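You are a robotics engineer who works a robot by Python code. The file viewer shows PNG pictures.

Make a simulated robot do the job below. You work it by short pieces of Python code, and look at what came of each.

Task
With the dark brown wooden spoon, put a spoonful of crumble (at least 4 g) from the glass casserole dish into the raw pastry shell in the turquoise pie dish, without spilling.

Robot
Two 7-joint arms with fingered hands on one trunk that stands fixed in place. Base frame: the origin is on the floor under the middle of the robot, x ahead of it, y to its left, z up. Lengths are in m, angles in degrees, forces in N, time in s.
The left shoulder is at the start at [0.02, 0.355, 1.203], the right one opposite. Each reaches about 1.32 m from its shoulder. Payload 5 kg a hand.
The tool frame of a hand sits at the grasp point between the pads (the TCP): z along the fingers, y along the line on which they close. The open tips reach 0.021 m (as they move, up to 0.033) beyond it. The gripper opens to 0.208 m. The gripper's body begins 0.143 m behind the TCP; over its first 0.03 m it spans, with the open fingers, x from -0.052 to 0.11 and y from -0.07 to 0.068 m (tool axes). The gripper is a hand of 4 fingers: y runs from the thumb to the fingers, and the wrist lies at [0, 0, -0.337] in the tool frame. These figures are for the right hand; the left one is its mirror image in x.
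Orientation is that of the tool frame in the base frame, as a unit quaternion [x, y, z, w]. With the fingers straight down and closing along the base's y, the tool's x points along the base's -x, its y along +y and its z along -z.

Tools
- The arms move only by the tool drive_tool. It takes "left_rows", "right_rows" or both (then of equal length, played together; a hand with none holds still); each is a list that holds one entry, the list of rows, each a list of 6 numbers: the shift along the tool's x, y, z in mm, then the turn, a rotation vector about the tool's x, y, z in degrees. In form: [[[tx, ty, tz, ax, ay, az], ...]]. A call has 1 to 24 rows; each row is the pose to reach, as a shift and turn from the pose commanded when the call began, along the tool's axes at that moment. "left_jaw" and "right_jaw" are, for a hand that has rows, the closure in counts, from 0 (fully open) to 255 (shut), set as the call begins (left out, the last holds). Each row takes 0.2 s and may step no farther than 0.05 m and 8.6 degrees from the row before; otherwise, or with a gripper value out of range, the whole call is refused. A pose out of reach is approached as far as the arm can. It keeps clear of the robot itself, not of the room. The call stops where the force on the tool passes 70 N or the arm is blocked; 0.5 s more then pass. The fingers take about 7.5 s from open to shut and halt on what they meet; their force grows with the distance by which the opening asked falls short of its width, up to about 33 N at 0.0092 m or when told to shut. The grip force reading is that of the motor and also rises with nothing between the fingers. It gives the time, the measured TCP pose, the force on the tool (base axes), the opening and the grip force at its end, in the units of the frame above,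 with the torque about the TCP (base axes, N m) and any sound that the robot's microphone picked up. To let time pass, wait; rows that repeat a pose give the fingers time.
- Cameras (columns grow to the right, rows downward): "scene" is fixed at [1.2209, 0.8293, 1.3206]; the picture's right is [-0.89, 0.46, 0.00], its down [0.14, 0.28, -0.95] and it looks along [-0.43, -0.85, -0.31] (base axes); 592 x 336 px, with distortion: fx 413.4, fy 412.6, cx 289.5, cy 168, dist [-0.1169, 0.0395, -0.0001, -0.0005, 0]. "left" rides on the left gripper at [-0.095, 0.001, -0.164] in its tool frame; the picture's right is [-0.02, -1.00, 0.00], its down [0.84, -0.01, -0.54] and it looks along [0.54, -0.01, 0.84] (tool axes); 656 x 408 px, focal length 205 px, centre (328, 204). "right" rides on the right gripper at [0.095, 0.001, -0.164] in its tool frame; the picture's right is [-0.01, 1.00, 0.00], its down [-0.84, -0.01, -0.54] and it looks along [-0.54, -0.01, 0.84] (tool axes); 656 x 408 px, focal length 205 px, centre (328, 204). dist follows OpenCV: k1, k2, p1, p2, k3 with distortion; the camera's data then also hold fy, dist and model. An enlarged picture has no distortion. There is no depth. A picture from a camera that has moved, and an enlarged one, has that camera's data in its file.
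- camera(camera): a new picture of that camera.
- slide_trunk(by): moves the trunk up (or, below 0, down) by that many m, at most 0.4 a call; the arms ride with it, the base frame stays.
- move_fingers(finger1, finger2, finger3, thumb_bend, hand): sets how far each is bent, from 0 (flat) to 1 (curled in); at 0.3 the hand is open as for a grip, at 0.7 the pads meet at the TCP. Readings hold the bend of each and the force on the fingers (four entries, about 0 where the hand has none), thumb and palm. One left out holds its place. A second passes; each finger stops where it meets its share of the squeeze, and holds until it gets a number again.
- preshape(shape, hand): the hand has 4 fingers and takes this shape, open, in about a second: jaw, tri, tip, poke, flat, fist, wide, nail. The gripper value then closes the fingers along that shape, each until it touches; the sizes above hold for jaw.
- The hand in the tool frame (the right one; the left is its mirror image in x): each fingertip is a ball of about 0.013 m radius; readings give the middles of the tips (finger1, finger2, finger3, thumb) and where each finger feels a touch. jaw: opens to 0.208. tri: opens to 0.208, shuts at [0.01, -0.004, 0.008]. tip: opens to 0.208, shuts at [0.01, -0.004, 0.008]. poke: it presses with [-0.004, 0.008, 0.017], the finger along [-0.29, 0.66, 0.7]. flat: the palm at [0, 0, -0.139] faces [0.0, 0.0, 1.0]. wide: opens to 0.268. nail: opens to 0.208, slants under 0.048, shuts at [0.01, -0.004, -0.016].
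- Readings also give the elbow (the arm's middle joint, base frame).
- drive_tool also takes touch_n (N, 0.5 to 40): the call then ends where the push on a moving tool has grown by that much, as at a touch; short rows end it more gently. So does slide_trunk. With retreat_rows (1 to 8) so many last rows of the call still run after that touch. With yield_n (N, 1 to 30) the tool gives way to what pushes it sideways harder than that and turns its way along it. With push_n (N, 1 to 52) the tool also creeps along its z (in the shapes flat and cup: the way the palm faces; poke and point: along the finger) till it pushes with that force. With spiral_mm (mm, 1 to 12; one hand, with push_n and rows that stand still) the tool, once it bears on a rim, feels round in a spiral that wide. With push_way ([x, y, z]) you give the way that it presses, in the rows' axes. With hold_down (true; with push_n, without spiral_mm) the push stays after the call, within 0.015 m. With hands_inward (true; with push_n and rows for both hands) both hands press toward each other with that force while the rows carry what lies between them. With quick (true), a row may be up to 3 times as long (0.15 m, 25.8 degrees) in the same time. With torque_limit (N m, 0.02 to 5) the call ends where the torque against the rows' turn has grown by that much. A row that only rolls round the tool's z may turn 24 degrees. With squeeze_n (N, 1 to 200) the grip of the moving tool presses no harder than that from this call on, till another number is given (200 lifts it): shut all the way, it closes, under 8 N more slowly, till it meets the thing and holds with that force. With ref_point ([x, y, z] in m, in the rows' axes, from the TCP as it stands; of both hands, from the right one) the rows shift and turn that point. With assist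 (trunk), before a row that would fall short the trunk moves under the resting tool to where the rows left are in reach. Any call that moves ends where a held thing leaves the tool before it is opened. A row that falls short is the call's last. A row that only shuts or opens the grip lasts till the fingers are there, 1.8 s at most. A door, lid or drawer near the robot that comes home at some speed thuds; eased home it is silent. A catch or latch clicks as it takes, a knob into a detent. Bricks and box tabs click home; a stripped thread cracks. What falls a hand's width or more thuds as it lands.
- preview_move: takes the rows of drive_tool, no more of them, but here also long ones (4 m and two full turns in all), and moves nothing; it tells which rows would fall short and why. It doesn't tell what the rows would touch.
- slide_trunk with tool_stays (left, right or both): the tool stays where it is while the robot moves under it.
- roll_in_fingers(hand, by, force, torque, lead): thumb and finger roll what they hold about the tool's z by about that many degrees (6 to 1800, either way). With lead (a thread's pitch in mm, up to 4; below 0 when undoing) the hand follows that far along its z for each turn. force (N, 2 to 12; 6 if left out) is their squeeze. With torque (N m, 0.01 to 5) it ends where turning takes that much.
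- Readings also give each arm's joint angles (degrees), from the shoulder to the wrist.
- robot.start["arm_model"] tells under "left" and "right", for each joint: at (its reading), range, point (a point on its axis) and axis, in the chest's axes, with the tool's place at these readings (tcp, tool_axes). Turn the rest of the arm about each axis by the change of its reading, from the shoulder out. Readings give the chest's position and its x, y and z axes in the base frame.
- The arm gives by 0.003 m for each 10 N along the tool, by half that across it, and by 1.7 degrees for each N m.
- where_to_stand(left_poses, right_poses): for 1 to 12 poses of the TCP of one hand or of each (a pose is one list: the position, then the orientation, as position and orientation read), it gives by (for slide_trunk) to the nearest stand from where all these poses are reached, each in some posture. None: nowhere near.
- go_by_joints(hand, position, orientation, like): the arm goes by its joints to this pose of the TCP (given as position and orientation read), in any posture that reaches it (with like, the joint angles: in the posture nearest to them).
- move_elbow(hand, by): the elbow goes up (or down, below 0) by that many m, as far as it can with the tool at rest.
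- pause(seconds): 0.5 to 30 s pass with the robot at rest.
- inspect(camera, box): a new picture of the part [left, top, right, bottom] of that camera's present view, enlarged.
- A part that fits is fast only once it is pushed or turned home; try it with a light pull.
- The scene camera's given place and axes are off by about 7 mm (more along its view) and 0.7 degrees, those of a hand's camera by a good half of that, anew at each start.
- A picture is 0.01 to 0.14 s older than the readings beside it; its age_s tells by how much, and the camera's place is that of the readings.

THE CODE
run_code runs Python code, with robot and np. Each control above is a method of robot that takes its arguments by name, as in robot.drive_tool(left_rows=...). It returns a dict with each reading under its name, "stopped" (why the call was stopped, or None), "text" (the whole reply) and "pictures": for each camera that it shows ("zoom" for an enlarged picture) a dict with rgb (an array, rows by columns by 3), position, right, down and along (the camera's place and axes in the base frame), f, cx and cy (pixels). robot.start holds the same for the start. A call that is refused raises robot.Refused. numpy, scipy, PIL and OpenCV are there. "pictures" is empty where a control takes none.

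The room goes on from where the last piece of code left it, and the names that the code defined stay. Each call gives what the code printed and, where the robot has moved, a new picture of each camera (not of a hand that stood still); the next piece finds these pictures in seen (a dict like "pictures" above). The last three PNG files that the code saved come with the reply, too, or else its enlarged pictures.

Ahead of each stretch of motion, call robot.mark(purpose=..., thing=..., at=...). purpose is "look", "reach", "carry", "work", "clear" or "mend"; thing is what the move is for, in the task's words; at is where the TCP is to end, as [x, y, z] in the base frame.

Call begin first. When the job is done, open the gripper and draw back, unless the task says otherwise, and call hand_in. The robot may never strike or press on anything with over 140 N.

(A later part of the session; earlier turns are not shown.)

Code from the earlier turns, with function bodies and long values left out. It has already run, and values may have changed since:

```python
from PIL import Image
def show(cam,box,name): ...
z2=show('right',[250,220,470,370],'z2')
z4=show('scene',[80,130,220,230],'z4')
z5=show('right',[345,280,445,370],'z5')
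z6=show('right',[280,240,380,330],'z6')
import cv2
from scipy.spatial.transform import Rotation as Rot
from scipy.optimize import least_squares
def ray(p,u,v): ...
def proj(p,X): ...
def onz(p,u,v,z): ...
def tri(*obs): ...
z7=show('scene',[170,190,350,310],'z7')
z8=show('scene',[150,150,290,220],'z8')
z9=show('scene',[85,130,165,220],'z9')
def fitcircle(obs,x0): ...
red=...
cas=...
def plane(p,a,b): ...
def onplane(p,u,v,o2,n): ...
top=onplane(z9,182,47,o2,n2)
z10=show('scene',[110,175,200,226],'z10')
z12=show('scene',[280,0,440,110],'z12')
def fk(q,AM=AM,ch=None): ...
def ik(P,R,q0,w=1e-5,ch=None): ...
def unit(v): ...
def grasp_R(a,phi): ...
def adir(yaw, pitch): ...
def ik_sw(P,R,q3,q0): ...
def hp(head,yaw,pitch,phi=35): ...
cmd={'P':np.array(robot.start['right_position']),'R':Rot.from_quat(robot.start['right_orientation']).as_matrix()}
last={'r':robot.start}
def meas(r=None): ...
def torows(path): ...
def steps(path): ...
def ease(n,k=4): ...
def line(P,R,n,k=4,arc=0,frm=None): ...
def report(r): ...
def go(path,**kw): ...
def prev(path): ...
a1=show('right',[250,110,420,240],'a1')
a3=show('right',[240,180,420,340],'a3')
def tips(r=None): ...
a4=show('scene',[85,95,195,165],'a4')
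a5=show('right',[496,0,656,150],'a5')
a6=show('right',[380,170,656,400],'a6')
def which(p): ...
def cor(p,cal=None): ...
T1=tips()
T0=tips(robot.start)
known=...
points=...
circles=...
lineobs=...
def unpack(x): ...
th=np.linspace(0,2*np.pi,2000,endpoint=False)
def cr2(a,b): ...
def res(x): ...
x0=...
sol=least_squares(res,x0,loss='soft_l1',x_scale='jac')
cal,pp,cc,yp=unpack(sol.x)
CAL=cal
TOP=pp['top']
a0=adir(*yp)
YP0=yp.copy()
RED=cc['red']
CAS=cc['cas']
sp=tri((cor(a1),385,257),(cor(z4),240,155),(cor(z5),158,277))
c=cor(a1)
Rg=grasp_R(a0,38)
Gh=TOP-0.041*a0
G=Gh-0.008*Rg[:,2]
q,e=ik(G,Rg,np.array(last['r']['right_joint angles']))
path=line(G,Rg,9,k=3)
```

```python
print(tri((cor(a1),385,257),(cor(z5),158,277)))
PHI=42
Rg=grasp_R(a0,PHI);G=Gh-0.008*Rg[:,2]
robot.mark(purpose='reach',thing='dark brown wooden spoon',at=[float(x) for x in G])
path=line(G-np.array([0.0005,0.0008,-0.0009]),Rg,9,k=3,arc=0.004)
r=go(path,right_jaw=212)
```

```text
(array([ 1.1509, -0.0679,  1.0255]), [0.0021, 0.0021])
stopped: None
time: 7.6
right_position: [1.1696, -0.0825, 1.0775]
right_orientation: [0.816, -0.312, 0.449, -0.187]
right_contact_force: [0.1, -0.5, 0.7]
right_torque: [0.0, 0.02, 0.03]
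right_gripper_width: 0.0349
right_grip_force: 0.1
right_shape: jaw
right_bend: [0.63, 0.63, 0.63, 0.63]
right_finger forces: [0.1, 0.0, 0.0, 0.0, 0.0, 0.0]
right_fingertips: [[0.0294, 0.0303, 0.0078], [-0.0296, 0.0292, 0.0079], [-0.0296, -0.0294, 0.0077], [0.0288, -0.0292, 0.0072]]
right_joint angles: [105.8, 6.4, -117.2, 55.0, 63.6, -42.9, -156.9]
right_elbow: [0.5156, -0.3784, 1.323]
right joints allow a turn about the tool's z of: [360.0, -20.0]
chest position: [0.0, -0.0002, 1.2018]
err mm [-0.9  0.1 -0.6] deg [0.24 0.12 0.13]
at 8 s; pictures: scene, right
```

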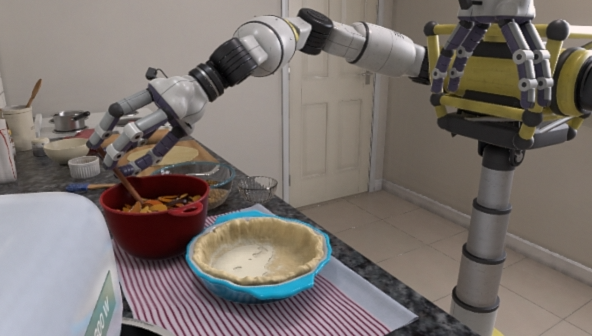

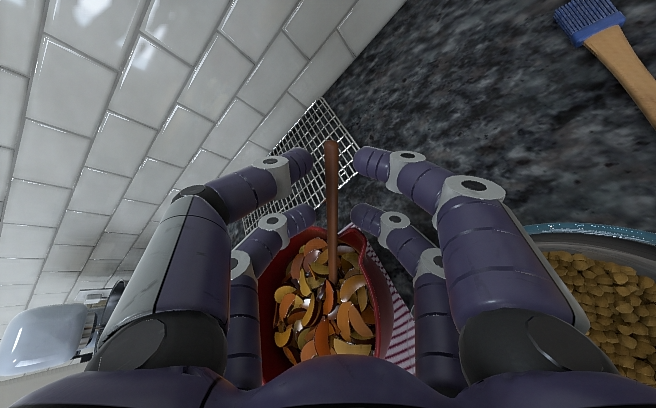

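```python
s2=dict(seen);r2=last['r']
b1=show('right',[270,125,400,290],'b1')
b2=show('scene',[80,120,190,200],'b2')
b3=show('right',[496,200,656,400],'b3')
T2=tips()
print(proj(cor(b1),T2),proj(cor(b1),[TOP,TOP-0.15*a0]));print(proj(cor(b2),T2),proj(cor(b2),[TOP,TOP-0.15*a0]))
```

```text
b1 (408, 656, 3) {'position': array([ 1.0686, -0.1522,  1.2225]), 'right': array([-0.3468, -0.7252, -0.5949]), 'down': array([-0.7922,  0.566 , -0.2281]), 'along': array([ 0.5021,  0.3922, -0.7708]), 'f': 507.2, 'cx': 310.7, 'cy': 195.3, 'age_s': 0.121}
b2 (335, 592, 3) {'position': array([1.2209, 0.8293, 1.3206]), 'right': array([-0.8905,  0.4551,  0.    ]), 'down': array([ 0.143 ,  0.2799, -0.9493]), 'along': array([-0.432 , -0.8453, -0.3143]), 'f': 1675.3, 'cx': 936.1, 'cy': 200.7, 'age_s': 0.118}
b3 (408, 656, 3) {'position': array([ 1.0686, -0.1522,  1.2225]), 'right': array([-0.3468, -0.7252, -0.5949]), 'down': array([-0.7922,  0.566 , -0.2281]), 'along': array([ 0.5021,  0.3922, -0.7708]), 'f': 418.5, 'cx': -13.1, 'cy': 8.2, 'age_s': 0.121}
[[410.5611  86.0466]
 [395.2815 220.7886]
 [255.9672 222.5133]
 [244.48    90.4806]] [[323.252   54.1052]
 [324.607  347.2203]]
[[171.9496 137.9486]
 [237.0848 217.7085]
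 [193.4589 182.3594]
 [125.2068  97.4486]] [[132.0039 103.0669]
 [307.0575 318.2341]]
at 8 s; pictures: b1.png, b2.png, b3.png
```

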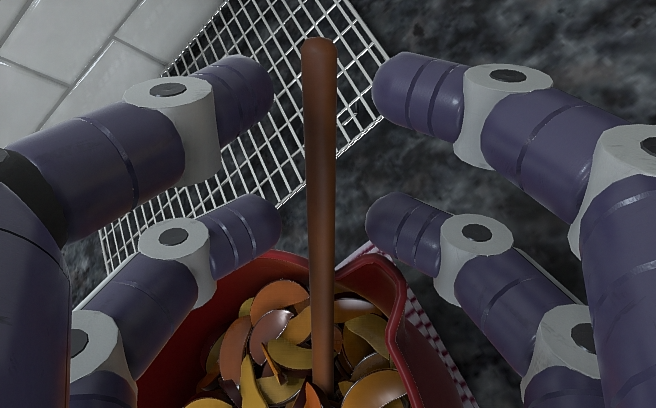

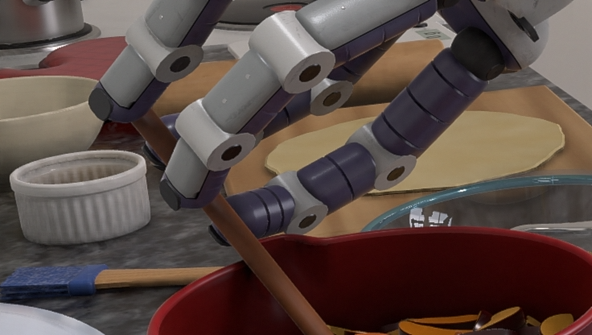

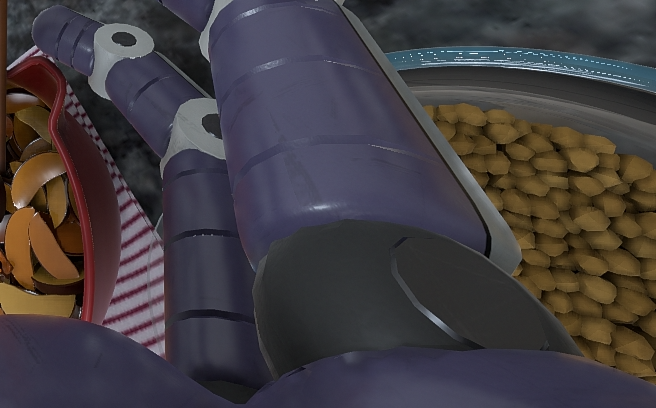

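```python
P,R=meas();print('top in tool',R.T@(TOP-P),R.T@a0)
Pn=cmd['P']+cmd['R']@[0,-0.001,0.001]
r=go([(Pn,cmd['R'])]*8,right_jaw=255,squeeze_n=26)
c1=show('right',[270,125,400,290],'c1')
c2=show('scene',[80,120,190,200],'c2')
```

```text
top in tool [ 0.0409 -0.0009  0.0092] [ 1.     -0.0024 -0.0043]
stopped: None
time: 9.3
right_position: [1.1718, -0.0811, 1.0773]
right_orientation: [0.816, -0.312, 0.45, -0.187]
right_contact_force: [0.4, -0.8, -0.6]
right_mean force: [0.26, 0.16, 0.31]
right_torque: [-0.06, -0.11, 0.04]
right_gripper_width: 0.008
right_grip_force: 26.1
right_shape: jaw
right_bend: [0.69, 0.69, 0.69, 0.68]
right_finger forces: [22.8, 22.4, 20.7, 0.0, 23.6, 0.0]
right_fingertips: [[0.0291, 0.0163, 0.0081], [-0.0293, 0.0164, 0.0078], [-0.0296, -0.015, 0.0084], [0.0285, -0.0146, 0.0084]]
right_touch: [[0.0289, 0.0054, 0.007], [-0.0296, 0.0067, 0.0066], [-0.0284, -0.0057, 0.0091], [0.0298, -0.0059, 0.0085]]
right_joint angles: [105.6, 6.1, -117.2, 54.5, 63.5, -42.8, -157.0]
right_elbow: [0.5155, -0.3764, 1.3216]
right joints allow a turn about the tool's z of: [360.0, -20.0]
chest position: [-0.0009, 0.0, 1.2026]
err mm [ 0.1  0.8 -0.9] deg [0.2  0.03 0.11]
c1 (408, 656, 3) {'position': array([ 1.0707, -0.1507,  1.2205]), 'right': array([-0.3448, -0.7262, -0.5947]), 'down': array([-0.7915,  0.5655, -0.2317]), 'along': array([ 0.5046,  0.3908, -0.7698]), 'f': 507.2, 'cx': 310.7, 'cy': 195.3, 'age_s': 0.128}
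c2 (335, 592, 3) {'position': array([1.2209, 0.8293, 1.3206]), 'right': array([-0.8905,  0.4551,  0.    ]), 'down': array([ 0.143 ,  0.2799, -0.9493]), 'along': array([-0.432 , -0.8453, -0.3143]), 'f': 1675.3, 'cx': 936.1, 'cy': 200.7, 'age_s': 0.126}
at 10 s; pictures: scene, right, c1.png, c2.png
```

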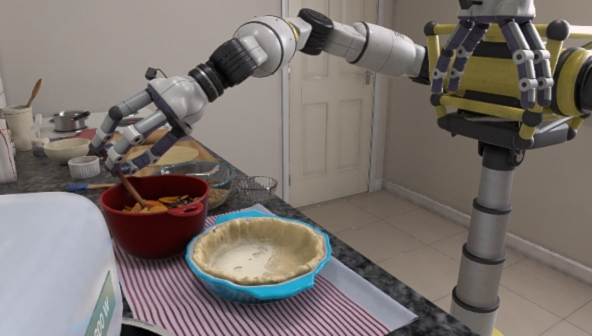

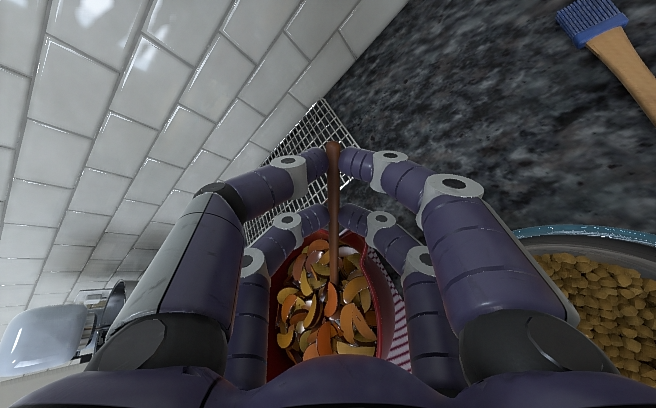

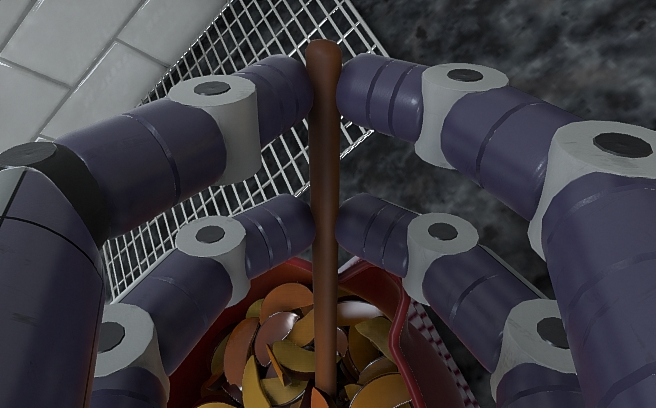

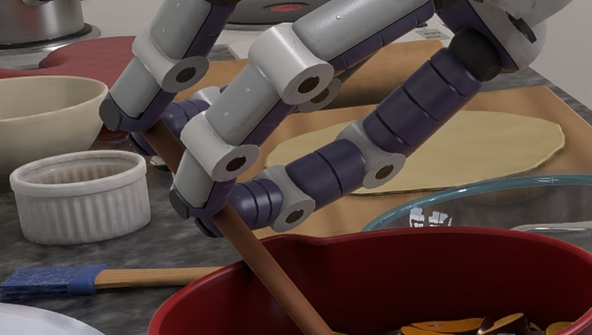

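```python
GRASP=(cmd['P'].copy(),cmd['R'].copy())
LT=0.245
def tcp_from(pt,yaw,pitch,phi,L):
    R=grasp_R(adir(yaw,pitch),phi);return (np.array(pt)-R@[-L,0,0.008],R)
tip0=cmd['P']+cmd['R']@[-LT,0,0.008]
sm=lambda t:(lambda u:u*u*(3-2*u))(np.clip(t,0,1))
path=[];tp=tip0.copy();sp_=0;N=22
for i in range(1,N+1):
    t=i/N;pit=YP0[1]+(59-YP0[1])*sm(t/0.7);s=0.112*sm(t)**1.2
    tp=tp+(s-sp_)*adir(YP0[0],pit);sp_=s
    path.append(tcp_from(tp,YP0[0],pit,PHI-3*sm(t),LT))
print(tip0,tp,path[-1][0],steps(path))
OUTPATH=path
txt=robot.preview_move(right_rows=[torows(path)])['text'];print(txt)
if txt.startswith('every row'):
    robot.mark(purpose='carry',thing='dark brown wooden spoon',at=[float(x) for x in path[-1][0]])
    r=go(path)
    d1=show('right',[260,230,400,370],'d1')
    d2=show('scene',[90,120,220,230],'d2')
```

```text
[1.0807 0.0838 0.9221] [1.1137 0.0278 1.0126] [ 1.1704 -0.0802  1.2252] (np.float64(0.011007251897276218), np.float64(2.0196257968331595))
every row is in reach
right fingertips at the last pose, as now bent (base frame): [[1.182, -0.107, 1.241], [1.167, -0.082, 1.191], [1.173, -0.054, 1.203], [1.188, -0.079, 1.253]]
stopped: None
time: 18.8
right_position: [1.1689, -0.0799, 1.2244]
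right_orientation: [0.789, -0.204, 0.571, -0.104]
right_contact_force: [-0.2, 0.4, 0.2]
right_torque: [-0.01, -0.04, -0.04]
right_gripper_width: 0.008
right_grip_force: 26.4
right_shape: jaw
right_bend: [0.7, 0.69, 0.7, 0.68]
right_finger forces: [22.3, 22.1, 20.3, 0.0, 21.3, 0.0]
right_fingertips: [[0.0295, 0.0155, 0.0071], [-0.0293, 0.0155, 0.0079], [-0.0301, -0.0139, 0.0066], [0.0285, -0.0146, 0.0084]]
right_touch: [[0.029, 0.0057, 0.0071], [-0.0296, 0.006, 0.0079], [-0.0293, -0.0058, 0.0099], [0.0302, -0.006, 0.0101]]
right_joint angles: [114.6, 3.6, -122.7, 57.8, 54.3, -46.9, -159.2]
right_elbow: [0.4936, -0.3546, 1.396]
right joints allow a turn about the tool's z of: [360.0, -20.0]
chest position: [-0.0008, 0.0, 1.2025]
err mm [-1.5  0.3 -0.8] deg [-0.19  0.19  0.08]
d1 (408, 656, 3) {'position': array([ 1.0407, -0.1118,  1.3606]), 'right': array([-0.2085, -0.8887, -0.4084]), 'down': array([-0.7284,  0.4198, -0.5416]), 'along': array([ 0.6527,  0.1846, -0.7348]), 'f': 597.8, 'cx': 322.2, 'cy': -75.8, 'age_s': 0.112}
d2 (335, 592, 3) {'position': array([1.2209, 0.8293, 1.3206]), 'right': array([-0.8905,  0.4551,  0.    ]), 'down': array([ 0.143 ,  0.2799, -0.9493]), 'along': array([-0.432 , -0.8453, -0.3143]), 'f': 1220.3, 'cx': 701.7, 'cy': 145.7, 'age_s': 0.11}
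at 19 s; pictures: scene, right, d1.png, d2.png
```

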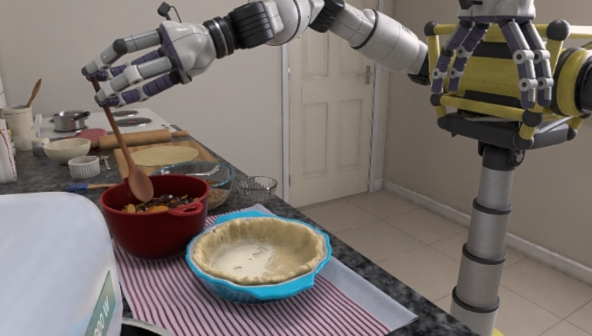

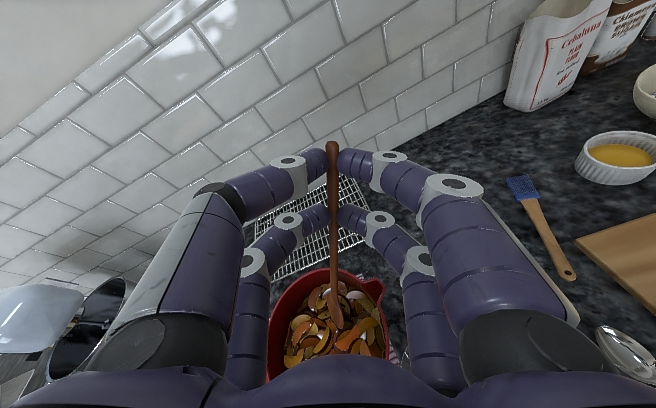

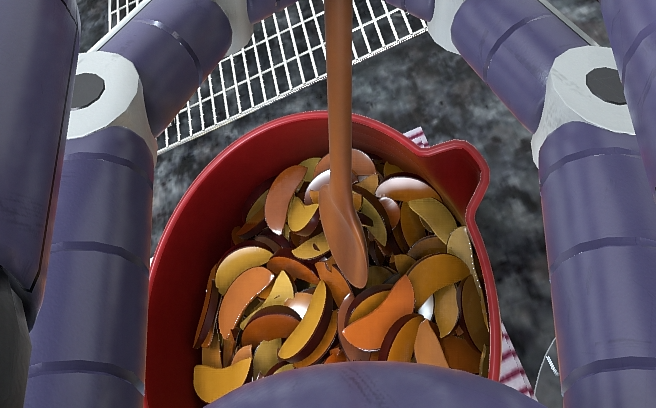

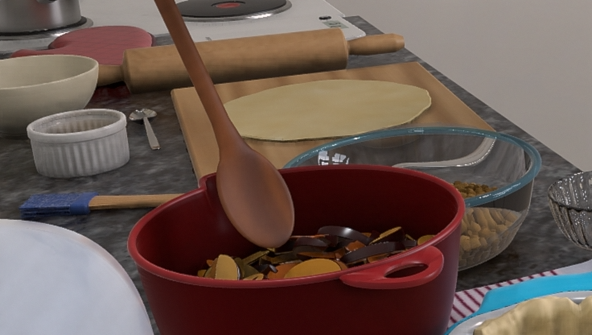

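```python
s3=dict(seen);r3=last['r']
d3=show('right',[305,275,365,335],'d3')
d4=show('scene',[115,152,165,208],'d4')
d5=show('scene',[70,50,180,210],'d5')
```

```text
d3 (408, 656, 3) {'position': array([ 1.0407, -0.1118,  1.3606]), 'right': array([-0.2085, -0.8887, -0.4084]), 'down': array([-0.7284,  0.4198, -0.5416]), 'along': array([ 0.6527,  0.1846, -0.7348]), 'f': 1394.8, 'cx': 280.4, 'cy': -482.8, 'age_s': 0.112}
d4 (335, 592, 3) {'position': array([1.2209, 0.8293, 1.3206]), 'right': array([-0.8905,  0.4551,  0.    ]), 'down': array([ 0.143 ,  0.2799, -0.9493]), 'along': array([-0.432 , -0.8453, -0.3143]), 'f': 2414.0, 'cx': 1183.6, 'cy': 95.5, 'age_s': 0.11}
d5 (335, 592, 3) {'position': array([1.2209, 0.8293, 1.3206]), 'right': array([-0.8905,  0.4551,  0.    ]), 'down': array([ 0.143 ,  0.2799, -0.9493]), 'along': array([-0.432 , -0.8453, -0.3143]), 'f': 830.5, 'cx': 636.2, 'cy': 247.1, 'age_s': 0.11}
at 19 s; pictures: d3.png, d4.png, d5.png
```

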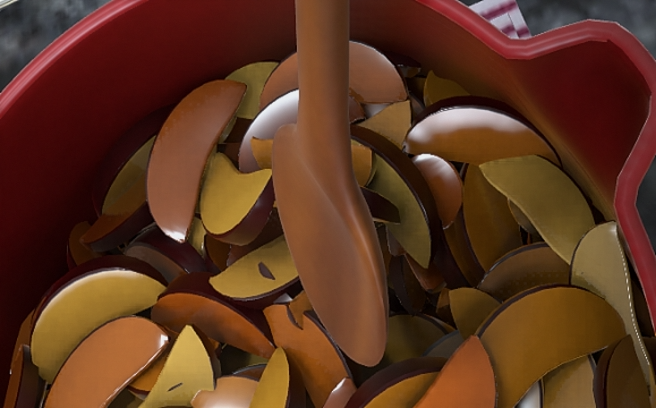

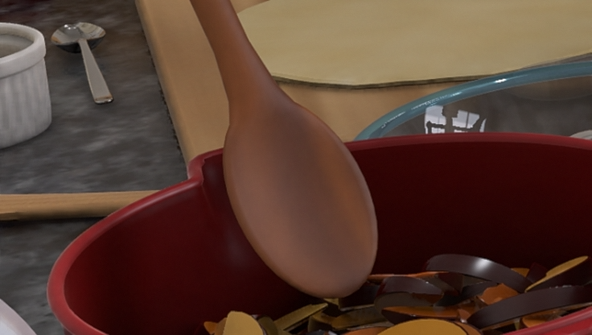

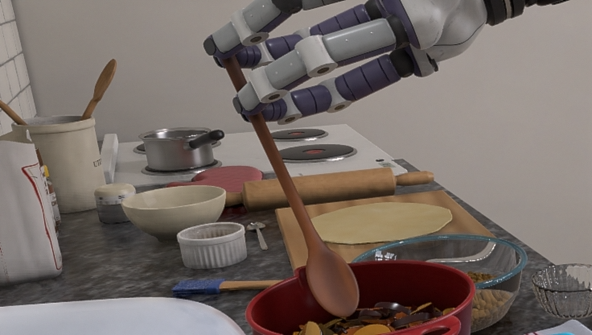

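```python
from scipy.spatial import ConvexHull
P3,R3=meas(r3)
# more exact tool rotation from the camera axes
def toolR_from_cam(p):
    return np.c_[p['right'],p['down'],p['along']]@MC.T
MC=np.mean([meas(rr)[1].T@np.c_[p['right'],p['down'],p['along']] for rr,p in[(robot.start,z2),(r2,b1),(r3,d3)]],axis=0)
print(MC,R3.T@(d3['position']-P3))
o_h=[(278,128),(272,150),(274,190),(285,235),(303,285),(328,333),(350,358),(368,366),(383,355),(388,320),(386,270),(375,228)]
rim_h=[(378,285),(360,238),(335,197)]
o_s=[(226,140),(223,165),(228,200),(245,238),(275,273),(305,293),(332,298),(358,289),(373,268),(378,235),(372,198),(352,157),(325,123)]
tt=np.linspace(0,2*np.pi,240,endpoint=False)
def headpts(x):
    cx,cy,cz,A,B,rho,tilt,t=x
    n=np.array([0,-np.cos(rho),-np.sin(rho)]);w=np.array([0,-np.sin(rho),np.cos(rho)]);d=np.array([-1.,0,0])
    d2=d*np.cos(tilt)+n*np.sin(tilt);n2=n*np.cos(tilt)-d*np.sin(tilt)
    E=np.array([cx,cy,cz])+np.outer(A*np.cos(tt),d2)+np.outer(B*np.sin(tt),w)
    return E,E-t*n2
def sd(uv,pts):
    H=ConvexHull(uv);return [(H.equations[:,:2]@np.array(p)+H.equations[:,2]).max() for p in pts]
def resh(x):
    E,E2=headpts(x);W=P3+np.r_[E,E2]@R3.T
    return np.r_[sd(proj(cor(d3),W),o_h),np.array(sd(proj(cor(d3),W[:240]),rim_h))/2,sd(proj(cor(d4),W),o_s)]
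s=least_squares(resh,[-0.21,0,0.008,0.04,0.024,0.4,0,0.003],x_scale=[.01,.01,.01,.01,.01,.2,.2,.01])
print(s.x,np.degrees(s.x[5:7]),np.round(s.fun,1));HEAD=s.x
o2,n2=plane(cor(d1),(338,0),(340,160))
for uv in[(256,118),(290,190),(314,238)]:
    print(R3.T@(onplane(cor(d5),*uv,o2,n2)-P3))
print(R3.T@(tri((cor(d3),368,364),(cor(d4),348,292))[0]-P3))
```

```text
[[-0.014  -0.8427 -0.5383]
 [ 0.9999 -0.012  -0.0073]
 [-0.0003 -0.5383  0.8428]] [ 0.0968  0.0005 -0.1632]
[-0.215   0.0006  0.0141  0.0347  0.0228  0.5379 -0.0109  0.0033] [30.8202 -0.6225] [ 0.3 -0.4  0.2 -0.3 -0.1  0.3 -0.1  2.9  1.6 -3.4  1.   1.9  2.2 -0.3
 -4.3  0.2  0.   0.5  0.3 -0.8 -0.3 -0.4  0.2 -1.2 -2.1 -1.7 -1.9  0.5]
[-0.0407 -0.0006  0.0104]
[-0.1167  0.0001  0.0121]
[-0.1681  0.0005  0.0122]
[-0.2507  0.0108  0.0114]
at 19 s; pictures: none, as the robot has not moved
```

```python
import warnings;warnings.filterwarnings('ignore')
cru=fitcircle([(cor(z6),[(197,192),(212,222),(260,250),(335,270),(400,255),(445,230),(460,205)]),(cor(a6),[(445,88),(520,113),(590,175),(635,260),(610,340),(246,200),(280,108)]),(cor(b3),[(425,107),(520,120),(600,138),(650,158)]),(cor(z8),[(336,195),(250,147),(295,154)])],[0.983,-0.156,0.94,0.085])
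print('crumble',cru)
pie=fitcircle([(cor(z7),[(117,180),(130,135),(200,92),(290,75),(400,88),(460,123),(470,180),(430,218),(350,248),(270,253),(190,236),(140,210)]),(cor(z5),[(462,40),(466,70),(480,15),(490,103),(520,122)])],[0.95,0.25,0.96,0.11])
print('pie',pie)
print('ears',onz(cor(z6),129,222,0.977),onz(cor(z6),521,258,0.977),onz(cor(z6),175,158,0.977),onz(cor(z6),150,265,0.977))
print('cas base near edge',[onz(cor(z6),330,79,z) for z in(0.912,0.925)])
print('small bowl',fitcircle([(cor(z8),[(373,158),(400,139),(460,129),(520,138),(541,157),(510,180),(450,187),(395,178)]),(cor(z2),[(264,80),(280,52),(320,41),(358,52),(371,80),(355,108),(318,121),(280,110)])],[0.84,-0.09,0.95,0.04]))
print('towel corner',tri((cor(z8),460,245),(cor(z6),505,8)))
print('pie floor',[onz(cor(z7),295,200,z) for z in(0.92,0.925)])
e1=show('scene',[185,155,250,212],'e1')
print('metal spoon',tri((cor(d4),104,101),(cor(z6),55,3)))
```

```text
crumble (array([ 0.9825, -0.1542,  0.9385,  0.0869]), array([ 2. ,  0.3, -5.5,  1.8, -0.5,  3.3,  1.9, -9.2,  3.6, -6.6,  5.7,
       -3.7, -2.7,  7.5, -3.4, -8.4,  5.5,  8.4,  3.1, -2. , -1.3]))
pie (array([0.9645, 0.2269, 0.9671, 0.1113]), array([ 3.8,  3.6,  1.9,  1.1,  0.1, -0.6,  0.1, -0.3,  1. ,  0.3, -2.1,
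       -0.4,  4. , -2.2, -1.8, -4.9, -2. ]))
ears [ 0.9628 -0.2783  0.977 ] [ 0.9972 -0.0336  0.977 ] [ 0.903  -0.2455  0.977 ] [ 1.0068 -0.2694  0.977 ]
cas base near edge [array([ 0.907 , -0.1552,  0.912 ]), array([ 0.8931, -0.1555,  0.925 ])]
small bowl (array([ 0.834 , -0.0915,  0.9555,  0.0506]), array([-0.9, -1. , -0.4, -0.5,  1.1,  1. , -0. , -1. , -1.3,  2.5, -0.3,
       -0.4, -1.9,  1.5,  2.6, -1. ]))
towel corner (array([ 0.847 , -0.0517,  0.9136]), [0.0028, 0.0028])
pie floor [array([0.9607, 0.2073, 0.92  ]), array([0.9638, 0.2149, 0.925 ])]
e1 (335, 592, 3) {'position': array([1.2209, 0.8293, 1.3206]), 'right': array([-0.8905,  0.4551,  0.    ]), 'down': array([ 0.143 ,  0.2799, -0.9493]), 'along': array([-0.432 , -0.8453, -0.3143]), 'f': 2402.8, 'cx': 716.9, 'cy': 75.9, 'age_s': 0.11}
metal spoon (array([ 1.0756, -0.412 ,  0.8479]), [0.1314, 0.1314])
at 19 s; pictures: e1.png
```

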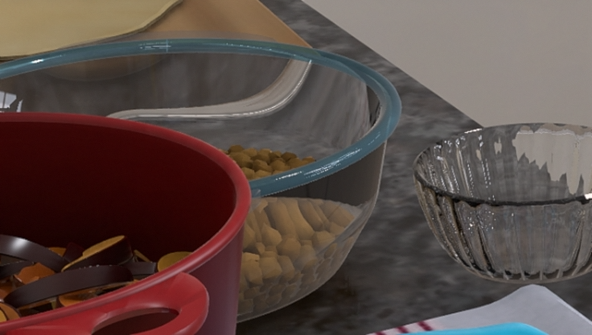

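```python
def toolcam(p):
    q=dict(p);q['position']=np.array([0.0955,0.001,-0.164]);q['right'],q['down'],q['along']=MC.T;return cor(q)
tc=toolcam(c1)
for uv in[(462,75),(625,143),(211,88)]: print(onplane(tc,*uv,np.array([0.044,0,0]),np.array([1.,0,0])))
# wall profile from silhouette
ce=cor(e1)
for z in(0.911,0.916,0.925,0.94,0.955,0.97):
    print(z,min(np.linalg.norm(onz(ce,u,v,z)[:2]-CAS[:2]) for u,v in[(386,145),(384,168),(380,190),(374,210),(366,228),(354,248),(340,268),(322,286),(300,300),(270,313),(240,321)]))
sph=[]
for sx in(-1,1):
    for sy in(-1,1):
        ch_=np.array([[0.0155,0.008,0.0135],[0.05,-0.012,0.019],[0.073,-0.058,0.021],[0.045,-0.13,0.02]])
        for A_,B_ in zip(ch_,ch_[1:]):
            for t in np.linspace(0,1,5):
                y,z,rr=A_+(B_-A_)*t;sph.append([sx*0.029,sy*y,z,rr])
sph=np.array(sph)
RHO=31;HC=np.array([-0.215,0.0006,0.014]);TIP=np.array([-0.25,0.001,0.0145])
hs=np.array([[x,0.0005,0.009-0.02*x,0.006] for x in np.linspace(-0.18,0.04,60)])
def pose_pt(pt,yaw,pitch,loc,phi=None):
    R=grasp_R(adir(yaw,pitch),RHO if phi is None else phi);return (np.array(pt)-R@loc,R)
def circ(c,r,z,a0_=0,a1_=360,n=240):
    t=np.radians(np.linspace(a0_,a1_,n));return np.c_[c[0]+r*np.cos(t),c[1]+r*np.sin(t),np.full(n,z)]
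PIE=pie[0]
OBS={'cas':np.r_[circ(CAS,0.1,0.981),circ(CAS,0.1075,0.981),circ(CAS,0.125,0.979,-125,-80),circ(CAS,0.125,0.979,55,100)],
     'red':np.r_[circ(RED,0.104,1.029),[[1.15,-0.068,1.027]],circ(RED,0.135,1.022,95,130)],
     'pie':np.r_[circ(PIE,0.105,0.97),circ(PIE,0.125,0.965)]}
def clear(P,R):
    out={}
    E,E2=headpts(HEAD);hd=np.c_[E2[::8],np.full(30,0.003)]
    for nm,S in(('f',sph),('h',hs),('b',hd)):
        W=P+S[:,:3]@R.T
        for k,O in OBS.items():
            d=(np.linalg.norm(W[:,None]-O[None],axis=2).min(1)-S[:,3]).min()
            if d<0.03: out[nm+k]=round(1000*float(d))
    return out
YAW=116;U=np.array([np.cos(np.radians(YAW)),np.sin(np.radians(YAW)),0]);C0=np.array([CAS[0],CAS[1]+0.001,0])
def sc(u,z,p): return pose_pt(C0+u*U+[0,0,z],YAW,p,TIP)
keys=[(-0.035,0.955,47),(-0.02,0.932,43),(0,0.924,36),(0.03,0.924,29),(0.055,0.925,24.5),(0.072,0.934,19.5),(0.078,0.95,14),(0.076,0.97,8),(0.06,0.995,2)]
qq=np.array(last['r']['right_joint angles'])
for k in keys:
    P,R=sc(*k);qq,e=ik(P,R,qq);print(k,P,clear(P,R),np.round(qq))
```

```text
[ 0.044   0.0389 -0.0242]
[ 0.044   0.0627 -0.0687]
[ 0.044  -0.0323 -0.0322]
0.911 0.07293230044180724
0.916 0.08237971663751632
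0.925 0.08862628970067231
0.94 0.09645665954614263
0.955 0.09994644056814625
0.97 0.10324077288400861
(-0.035, 0.955, 47) [ 1.0597 -0.3399  1.1435] {'hcas': 26, 'bcas': 24} [ 115.   40. -120.   93.   35.  -42. -144.]
(-0.02, 0.932, 43) [ 1.0588 -0.3378  1.1086] {'hcas': 15, 'bcas': 25} [ 112.   41. -119.   93.   34.  -41. -141.]
(0, 0.924, 36) [ 1.0588 -0.338   1.0777] {'hcas': 9} [ 110.   42. -118.   92.   37.  -37. -139.]
(0.03, 0.924, 29) [ 1.0533 -0.3266  1.0525] {'hcas': 10} [ 108.   42. -117.   92.   40.  -35. -137.]
(0.055, 0.925, 24.5) [ 1.0464 -0.3126  1.0362] {'fcas': 21, 'hcas': 10} [ 107.   42. -116.   92.   42.  -34. -135.]
(0.072, 0.934, 19.5) [ 1.0428 -0.3052  1.0253] {'fcas': 7, 'hcas': 10} [ 106.   43. -115.   91.   45.  -31. -134.]
(0.078, 0.95, 14) [ 1.0436 -0.3067  1.0186] {'fcas': 4, 'hcas': 10} [ 106.   43. -116.   90.   51.  -28. -135.]
(0.076, 0.97, 8) [ 1.047  -0.3138  1.013 ] {'fcas': 8, 'hcas': 10, 'bcas': 25} [ 106.   44. -117.   88.   59.  -23. -139.]
(0.06, 0.995, 2) [ 1.0554 -0.331   1.012 ] {'fcas': 23, 'hcas': 16} [ 106.   44. -117.   84.   75.  -19. -150.]
at 19 s; pictures: none, as the robot has not moved
```

```python
sph=[]
for sx in(-1,1):
    for sy in(-1,1):
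        ch_=np.array([[0.0155,0.008,0.0145],[0.037,-0.026,0.019],[0.061,-0.069,0.021],[0.045,-0.13,0.02]])
        for A_,B_ in zip(ch_,ch_[1:]):
            for t in np.linspace(0,1,5):
                y,z,rr=A_+(B_-A_)*t;sph.append([sx*0.029,sy*y,z,rr])
sph=np.array(sph)
YAW=112;U=np.array([np.cos(np.radians(YAW)),np.sin(np.radians(YAW)),0])
def bez(pts,s):
    pts=[np.array(p,float) for p in pts]
    while len(pts)>1: pts=[a+(b-a)*s for a,b in zip(pts,pts[1:])]
    return pts[0]
t0=cmd['P']+cmd['R']@TIP;t3=C0-0.04*U+[0,0,0.955]
path=[pose_pt(bez([t0,t0+[-0.01,-0.02,0.085],t3+[0.01,-0.02,0.15],t3],s),YP0[0]+(YAW-YP0[0])*s,59+(46-59)*s,TIP,39+(RHO-39)*s) for s in ease(15,4)]
print(t0,t3,steps(path));cl=[clear(*p) for p in path];print(cl)
txt=robot.preview_move(right_rows=[torows(path)])['text'];print(txt)
if txt.startswith('every row') and min(min(c.values(),default=30) for c in cl)>=15:
    robot.mark(purpose='carry',thing='dark brown wooden spoon to the crumble in the glass casserole dish',at=[float(x) for x in path[-1][0]])
    r=go(path)
    f1=show('right',[250,230,410,370],'f1')
    f2=show('scene',[140,135,250,215],'f2')
```

```text
[1.1184 0.0287 1.0058] [ 0.998  -0.1925  0.955 ] (np.float64(0.036930863833876226), np.float64(1.249405055766717))
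[{}, {}, {}, {}, {}, {}, {}, {}, {}, {}, {}, {}, {}, {'hcas': 29, 'bcas': 23}, {'hcas': 23, 'bcas': 19}]
every row is in reach
right fingertips at the last pose, as now bent (base frame): [[1.06, -0.382, 1.15], [1.046, -0.345, 1.108], [1.052, -0.323, 1.126], [1.068, -0.359, 1.168]]
stopped: None
time: 22.3
right_position: [1.0494, -0.3528, 1.1398]
right_orientation: [0.774, -0.286, 0.534, -0.186]
right_contact_force: [0.5, -0.6, -1.2]
right_torque: [-0.02, 0.0, -0.03]
right_gripper_width: 0.008
right_grip_force: 26.2
right_shape: jaw
right_bend: [0.7, 0.69, 0.7, 0.68]
right_finger forces: [22.3, 22.2, 20.2, 0.0, 21.3, 0.1]
right_fingertips: [[0.0295, 0.0155, 0.0071], [-0.0293, 0.0155, 0.0079], [-0.0301, -0.0139, 0.0066], [0.0285, -0.0146, 0.0084]]
right_touch: [[0.0285, 0.005, 0.0076], [-0.0301, 0.0053, 0.0078], [-0.0286, -0.0055, 0.0096], [0.0303, -0.006, 0.0099]]
right_joint angles: [118.1, 39.1, -123.9, 95.1, 34.9, -45.3, -138.5]
right_elbow: [0.3959, -0.6517, 1.3814]
right joints allow a turn about the tool's z of: [360.0, -50.0]
chest position: [-0.0007, 0.0006, 1.2036]
err mm [-0.4 -0.4 -0.8] deg [-0.12  0.19  0.35]
f1 (408, 656, 3) {'position': array([ 0.9227, -0.4109,  1.2658]), 'right': array([-0.2483, -0.7578, -0.6033]), 'down': array([-0.7247,  0.5586, -0.4035]), 'along': array([ 0.6428,  0.337 , -0.6879]), 'f': 597.8, 'cx': 322.2, 'cy': -75.8, 'age_s': 0.12}
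f2 (335, 592, 3) {'position': array([1.2209, 0.8293, 1.3206]), 'right': array([-0.8905,  0.4551,  0.    ]), 'down': array([ 0.143 ,  0.2799, -0.9493]), 'along': array([-0.432 , -0.8453, -0.3143]), 'f': 1699.0, 'cx': 689.2, 'cy': 137.8, 'age_s': 0.118}
at 22 s; pictures: scene, right, f1.png, f2.png
```

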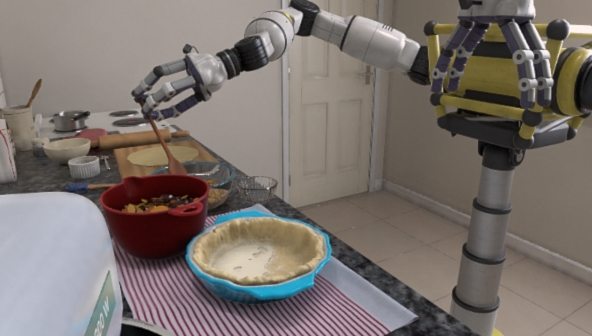

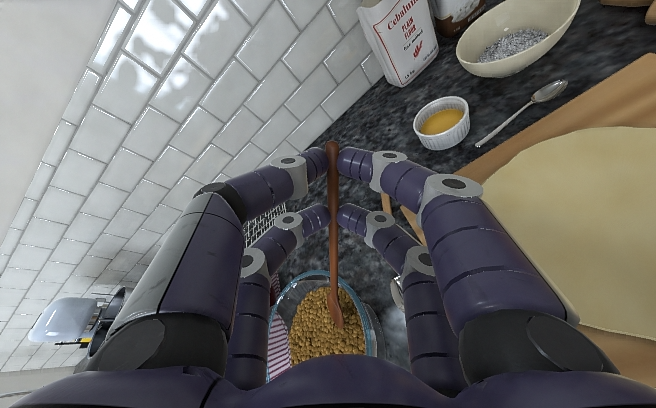

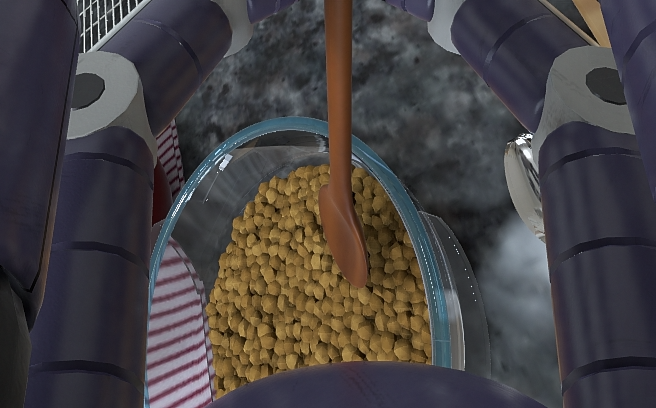

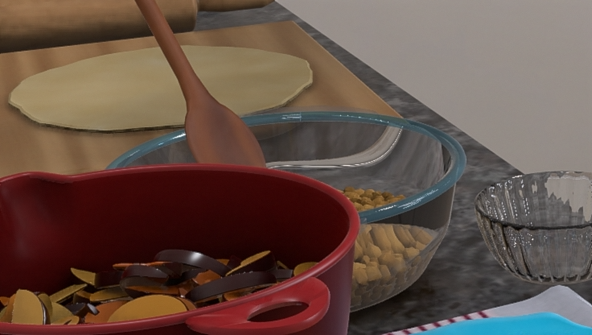

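```python
def overlay(p,curves,name):
    im=p['rgb'].copy()
    for C,col in curves:
        for u,v in proj(cor(p),C):
            if abs(u)<2000 and abs(v)<2000: cv2.circle(im,(int(round(u)),int(round(v))),1,col,-1)
    Image.fromarray(im).save(name+'.png')
P,R=meas()
cv=[(circ(CAS,CAS[3],CAS[2],n=90),(255,0,0)),(circ(cru[0],cru[0][3],cru[0][2],n=60),(0,255,0)),(P+headpts(HEAD)[0][::8]@R.T,(255,255,0)),(circ(RED,RED[3],RED[2],n=90),(0,255,255))]
overlay(f1,cv,'o1');overlay(f2,cv,'o2')
from scipy.interpolate import PchipInterpolator
def keypath(keys,n,k=2):
    K=np.array(keys,float);d=np.r_[0,np.cumsum(np.linalg.norm(np.diff(K*[1,1,0.0015],axis=0),axis=1))]
    f=PchipInterpolator(d/d[-1],K);return [tuple(f(s)) for s in ease(n,k)]
keys=[(-0.04,0.955,46),(-0.022,0.931,41),(-0.003,0.9235,35.5),(0.028,0.923,28.5),(0.054,0.9245,24),(0.07,0.933,19.5),(0.076,0.949,14),(0.073,0.969,8),(0.055,0.992,2)]
kp=keypath(keys,24);path=[sc(*k) for k in kp]
for k,p in zip(kp,path): print(np.round(k,3),clear(*p))
print(steps(path));prev(path)
```

```text
[-0.039  0.952 45.628] {'hcas': 20, 'bcas': 18}
[-0.035  0.945 44.563] {'hcas': 16, 'bcas': 15}
[-0.029  0.937 43.064] {'hcas': 13, 'bcas': 16}
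[-0.023  0.932 41.363] {'hcas': 10, 'bcas': 21}
[-0.016  0.928 39.327] {'hcas': 8, 'bcas': 28}
[-0.008  0.924 36.919] {'hcas': 6}
[ 0.     0.923 34.716] {'hcas': 6}
[ 0.009  0.923 32.666] {'hcas': 6}
[ 0.017  0.923 30.711] {'hcas': 7}
[ 0.026  0.923 28.891] {'hcas': 7}
[ 0.035  0.923 27.289] {'hcas': 7}
[ 0.044  0.924 25.867] {'hcas': 8}
[ 0.052  0.924 24.326] {'fcas': 24, 'hcas': 8}
[ 0.061  0.927 22.428] {'fcas': 17, 'hcas': 8}
[ 0.068  0.931 20.231] {'fcas': 11, 'hcas': 9}
[ 0.073  0.937 17.77 ] {'fcas': 8, 'hcas': 8}
[ 0.076  0.946 15.055] {'fcas': 7, 'hcas': 8}
[ 0.076  0.954 12.457] {'fcas': 7, 'hcas': 8}
[0.075 0.962 9.912] {'fcas': 9, 'hcas': 8}
[0.073 0.97  7.663] {'fcas': 11, 'hcas': 9, 'bcas': 28}
[0.069 0.977 5.671] {'fcas': 15, 'hcas': 10, 'bcas': 28}
[0.064 0.984 3.862] {'fcas': 20, 'hcas': 11}
[0.058 0.99  2.504] {'fcas': 26, 'hcas': 12}
[0.055 0.992 2.   ] {'fcas': 28, 'hcas': 13}
(np.float64(0.011767525682649004), np.float64(2.7148681466531484))
every row is in reach
right fingertips at the last pose, as now bent (base frame): [[1.054, -0.368, 0.994], [1.033, -0.314, 0.991], [1.046, -0.308, 1.016], [1.069, -0.361, 1.019]]
at 22 s; pictures: scene, o1.png, o2.png
```

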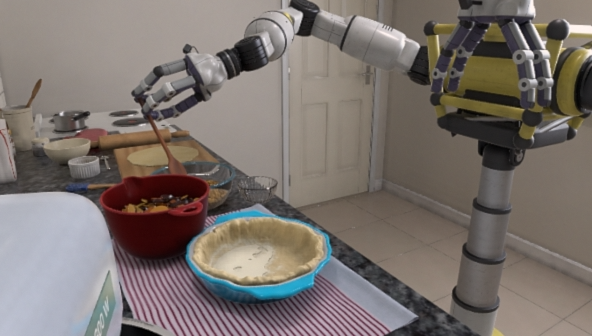

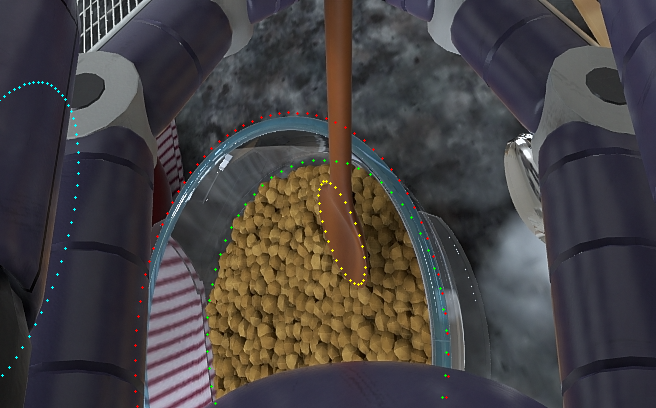

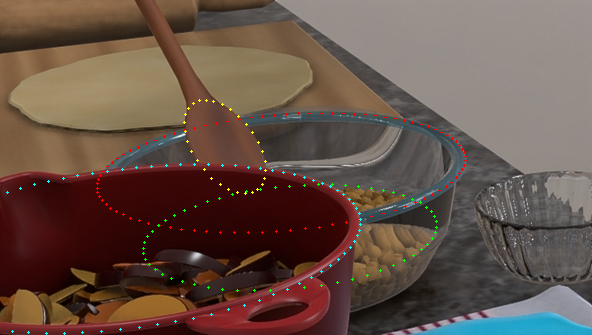

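```python
robot.mark(purpose='work',thing='scoop a spoonful of crumble from the glass casserole dish',at=[float(x) for x in path[-1][0]])
r=go(path,touch_n=4)
P,R=meas();t=P+R@TIP;print('tip',t,(t-C0)@U,np.degrees(np.arcsin(R[2,0])))
g1=show('right',[295,270,375,345],'g1')
g2=show('scene',[160,145,240,205],'g2')
```

```text
stopped: None
time: 29.9
right_position: [1.0464, -0.3407, 1.0093]
right_orientation: [0.728, -0.479, 0.29, -0.396]
right_contact_force: [0.8, -0.2, -0.4]
right_torque: [-0.06, 0.05, 0.06]
right_gripper_width: 0.0082
right_grip_force: 25.8
right_shape: jaw
right_bend: [0.69, 0.69, 0.7, 0.68]
right_finger forces: [22.8, 23.2, 20.3, 0.1, 22.4, 0.1]
right_fingertips: [[0.0295, 0.0155, 0.0071], [-0.0293, 0.0155, 0.0079], [-0.0301, -0.0139, 0.0066], [0.029, -0.0155, 0.0067]]
right_touch: [[0.0289, 0.0061, 0.0076], [-0.0294, 0.0062, 0.0075], [-0.0291, -0.0048, 0.0104], [0.0297, -0.0048, 0.0102]]
right_joint angles: [108.2, 44.5, -120.2, 87.4, 61.4, -21.4, -133.0]
right_elbow: [0.3952, -0.6913, 1.3038]
right joints allow a turn about the tool's z of: [360.0, -80.0]
chest position: [-0.0007, 0.0005, 1.2035]
err mm [ 1.5 -0.4  0.3] deg [-0.52  0.06 -0.08]
tip [ 0.9643 -0.1049  0.9902] 0.05385559676699494 2.456299646320136
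g1 (408, 656, 3) {'position': array([ 0.9502, -0.4783,  1.0967]), 'right': array([-0.4718, -0.2112, -0.856 ]), 'down': array([-0.7412,  0.6207,  0.2554]), 'along': array([ 0.4775,  0.755 , -0.4494]), 'f': 1115.9, 'cx': 289.9, 'cy': -359.0, 'age_s': 0.1}
g2 (335, 592, 3) {'position': array([1.2209, 0.8293, 1.3206]), 'right': array([-0.8905,  0.4551,  0.    ]), 'down': array([ 0.143 ,  0.2799, -0.9493]), 'along': array([-0.432 , -0.8453, -0.3143]), 'f': 2272.8, 'cx': 792.4, 'cy': 128.0, 'age_s': 0.098}
at 30 s; pictures: scene, right, g1.png, g2.png
```

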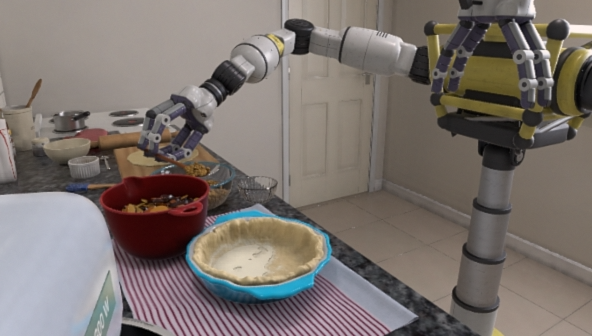

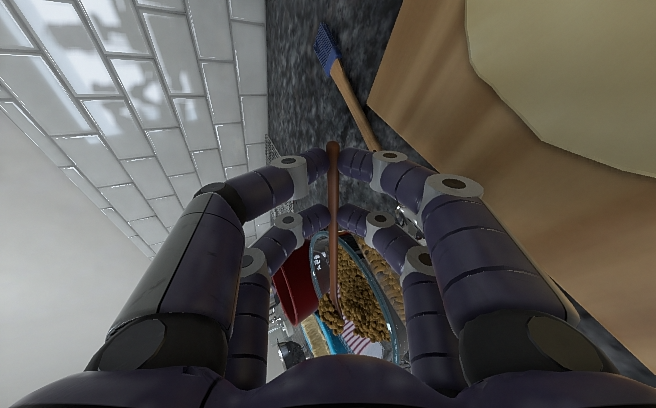

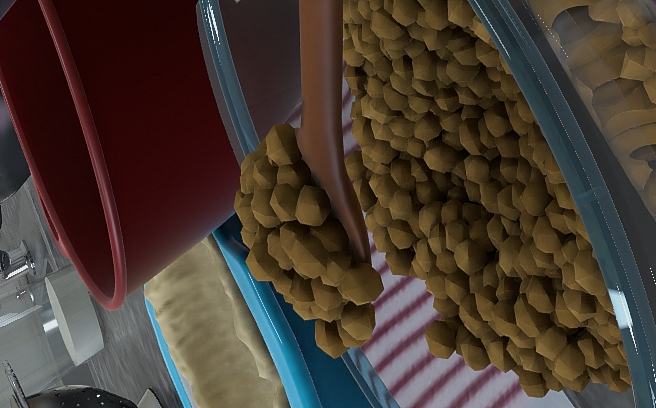

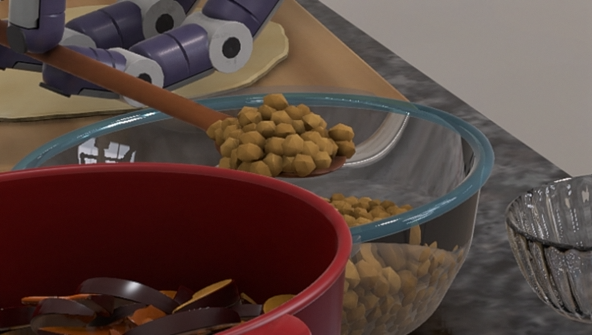

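```python
g3=show('right',[305,285,355,335],'g3')
g4=show('scene',[178,158,218,184],'g4')
```

```text
g3 (408, 656, 3) {'position': array([ 0.9502, -0.4783,  1.0967]), 'right': array([-0.4718, -0.2112, -0.856 ]), 'down': array([-0.7412,  0.6207,  0.2554]), 'along': array([ 0.4775,  0.755 , -0.4494]), 'f': 1673.8, 'cx': 311.7, 'cy': -661.0, 'age_s': 0.1}
g4 (335, 592, 3) {'position': array([1.2209, 0.8293, 1.3206]), 'right': array([-0.8905,  0.4551,  0.    ]), 'down': array([ 0.143 ,  0.2799, -0.9493]), 'along': array([-0.432 , -0.8453, -0.3143]), 'f': 5252.1, 'cx': 1465.3, 'cy': 128.8, 'age_s': 0.098}
at 30 s; pictures: g3.png, g4.png
```

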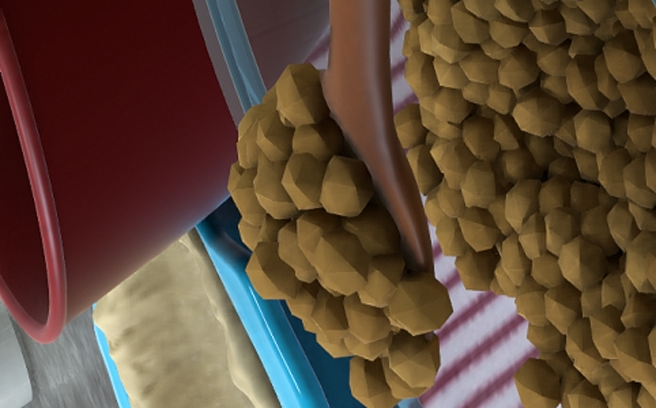

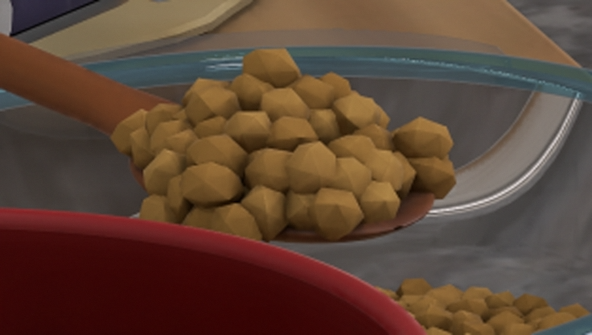

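```python
h0=cmd['P']+cmd['R']@HC;print(h0)
h1=np.array([0.972,-0.132,1.012])
jig=[0.003,-0.003,0.003,-0.003,0,0,0,0]
path=[pose_pt(h0+(h1-h0)*s+j*unit([1,0.2,0]),YAW+(104-YAW)*s,2+(0-2)*s,HC) for s,j in zip(ease(8,4),jig)]
print(steps(path),[clear(*p) for p in path])
robot.mark(purpose='work',thing='shake loose crumble off the spoon over the glass casserole dish',at=[float(x) for x in path[-1][0]])
r=go(path)
h3=show('right',[295,275,370,345],'h3')
h4=show('scene',[170,145,220,184],'h4')
```

```text
[ 0.9753 -0.1369  0.9938]
(np.float64(0.012973388292605682), np.float64(1.7335748406504254)) [{'fcas': 28, 'hcas': 13}, {'fcas': 28, 'hcas': 15}, {'fcas': 28, 'hcas': 17}, {'fcas': 27, 'hcas': 20}, {'fcas': 27, 'hcas': 23}, {'fcas': 28, 'hcas': 25}, {'fcas': 28, 'hcas': 26}, {'fcas': 28, 'hcas': 27}]
stopped: None
time: 31.8
right_position: [1.0129, -0.3423, 1.0201]
right_orientation: [0.686, -0.537, 0.301, -0.388]
right_contact_force: [0.3, -0.9, 0.3]
right_torque: [-0.06, 0.02, 0.0]
right_gripper_width: 0.0082
right_grip_force: 26.2
right_shape: jaw
right_bend: [0.69, 0.69, 0.7, 0.68]
right_finger forces: [22.8, 23.1, 20.3, 0.1, 22.5, 0.1]
right_fingertips: [[0.0295, 0.0155, 0.0071], [-0.0293, 0.0155, 0.0079], [-0.0301, -0.0139, 0.0066], [0.029, -0.0155, 0.0067]]
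right_touch: [[0.0292, 0.0054, 0.0069], [-0.0306, 0.0059, 0.008], [-0.0299, -0.0048, 0.0099], [0.03, -0.0048, 0.01]]
right_joint angles: [106.2, 47.7, -114.0, 95.5, 48.2, -33.5, -116.4]
right_elbow: [0.3782, -0.7107, 1.2899]
right joints allow a turn about the tool's z of: [360.0, -90.0]
chest position: [-0.0008, 0.0004, 1.2035]
err mm [0.2 1.1 0.4] deg [0.16 0.23 0.01]
h3 (408, 656, 3) {'position': array([ 0.8999, -0.4706,  1.1025]), 'right': array([-0.505 , -0.1091, -0.8563]), 'down': array([-0.6454,  0.7065,  0.2905]), 'along': array([ 0.5732,  0.6993, -0.4272]), 'f': 1195.6, 'cx': 301.8, 'cy': -413.8, 'age_s': 0.125}
h4 (335, 592, 3) {'position': array([1.2209, 0.8293, 1.3206]), 'right': array([-0.8905,  0.4551,  0.    ]), 'down': array([ 0.143 ,  0.2799, -0.9493]), 'along': array([-0.432 , -0.8453, -0.3143]), 'f': 3509.4, 'cx': 1103.7, 'cy': 197.0, 'age_s': 0.122}
at 32 s; pictures: scene, right, h3.png, h4.png
```

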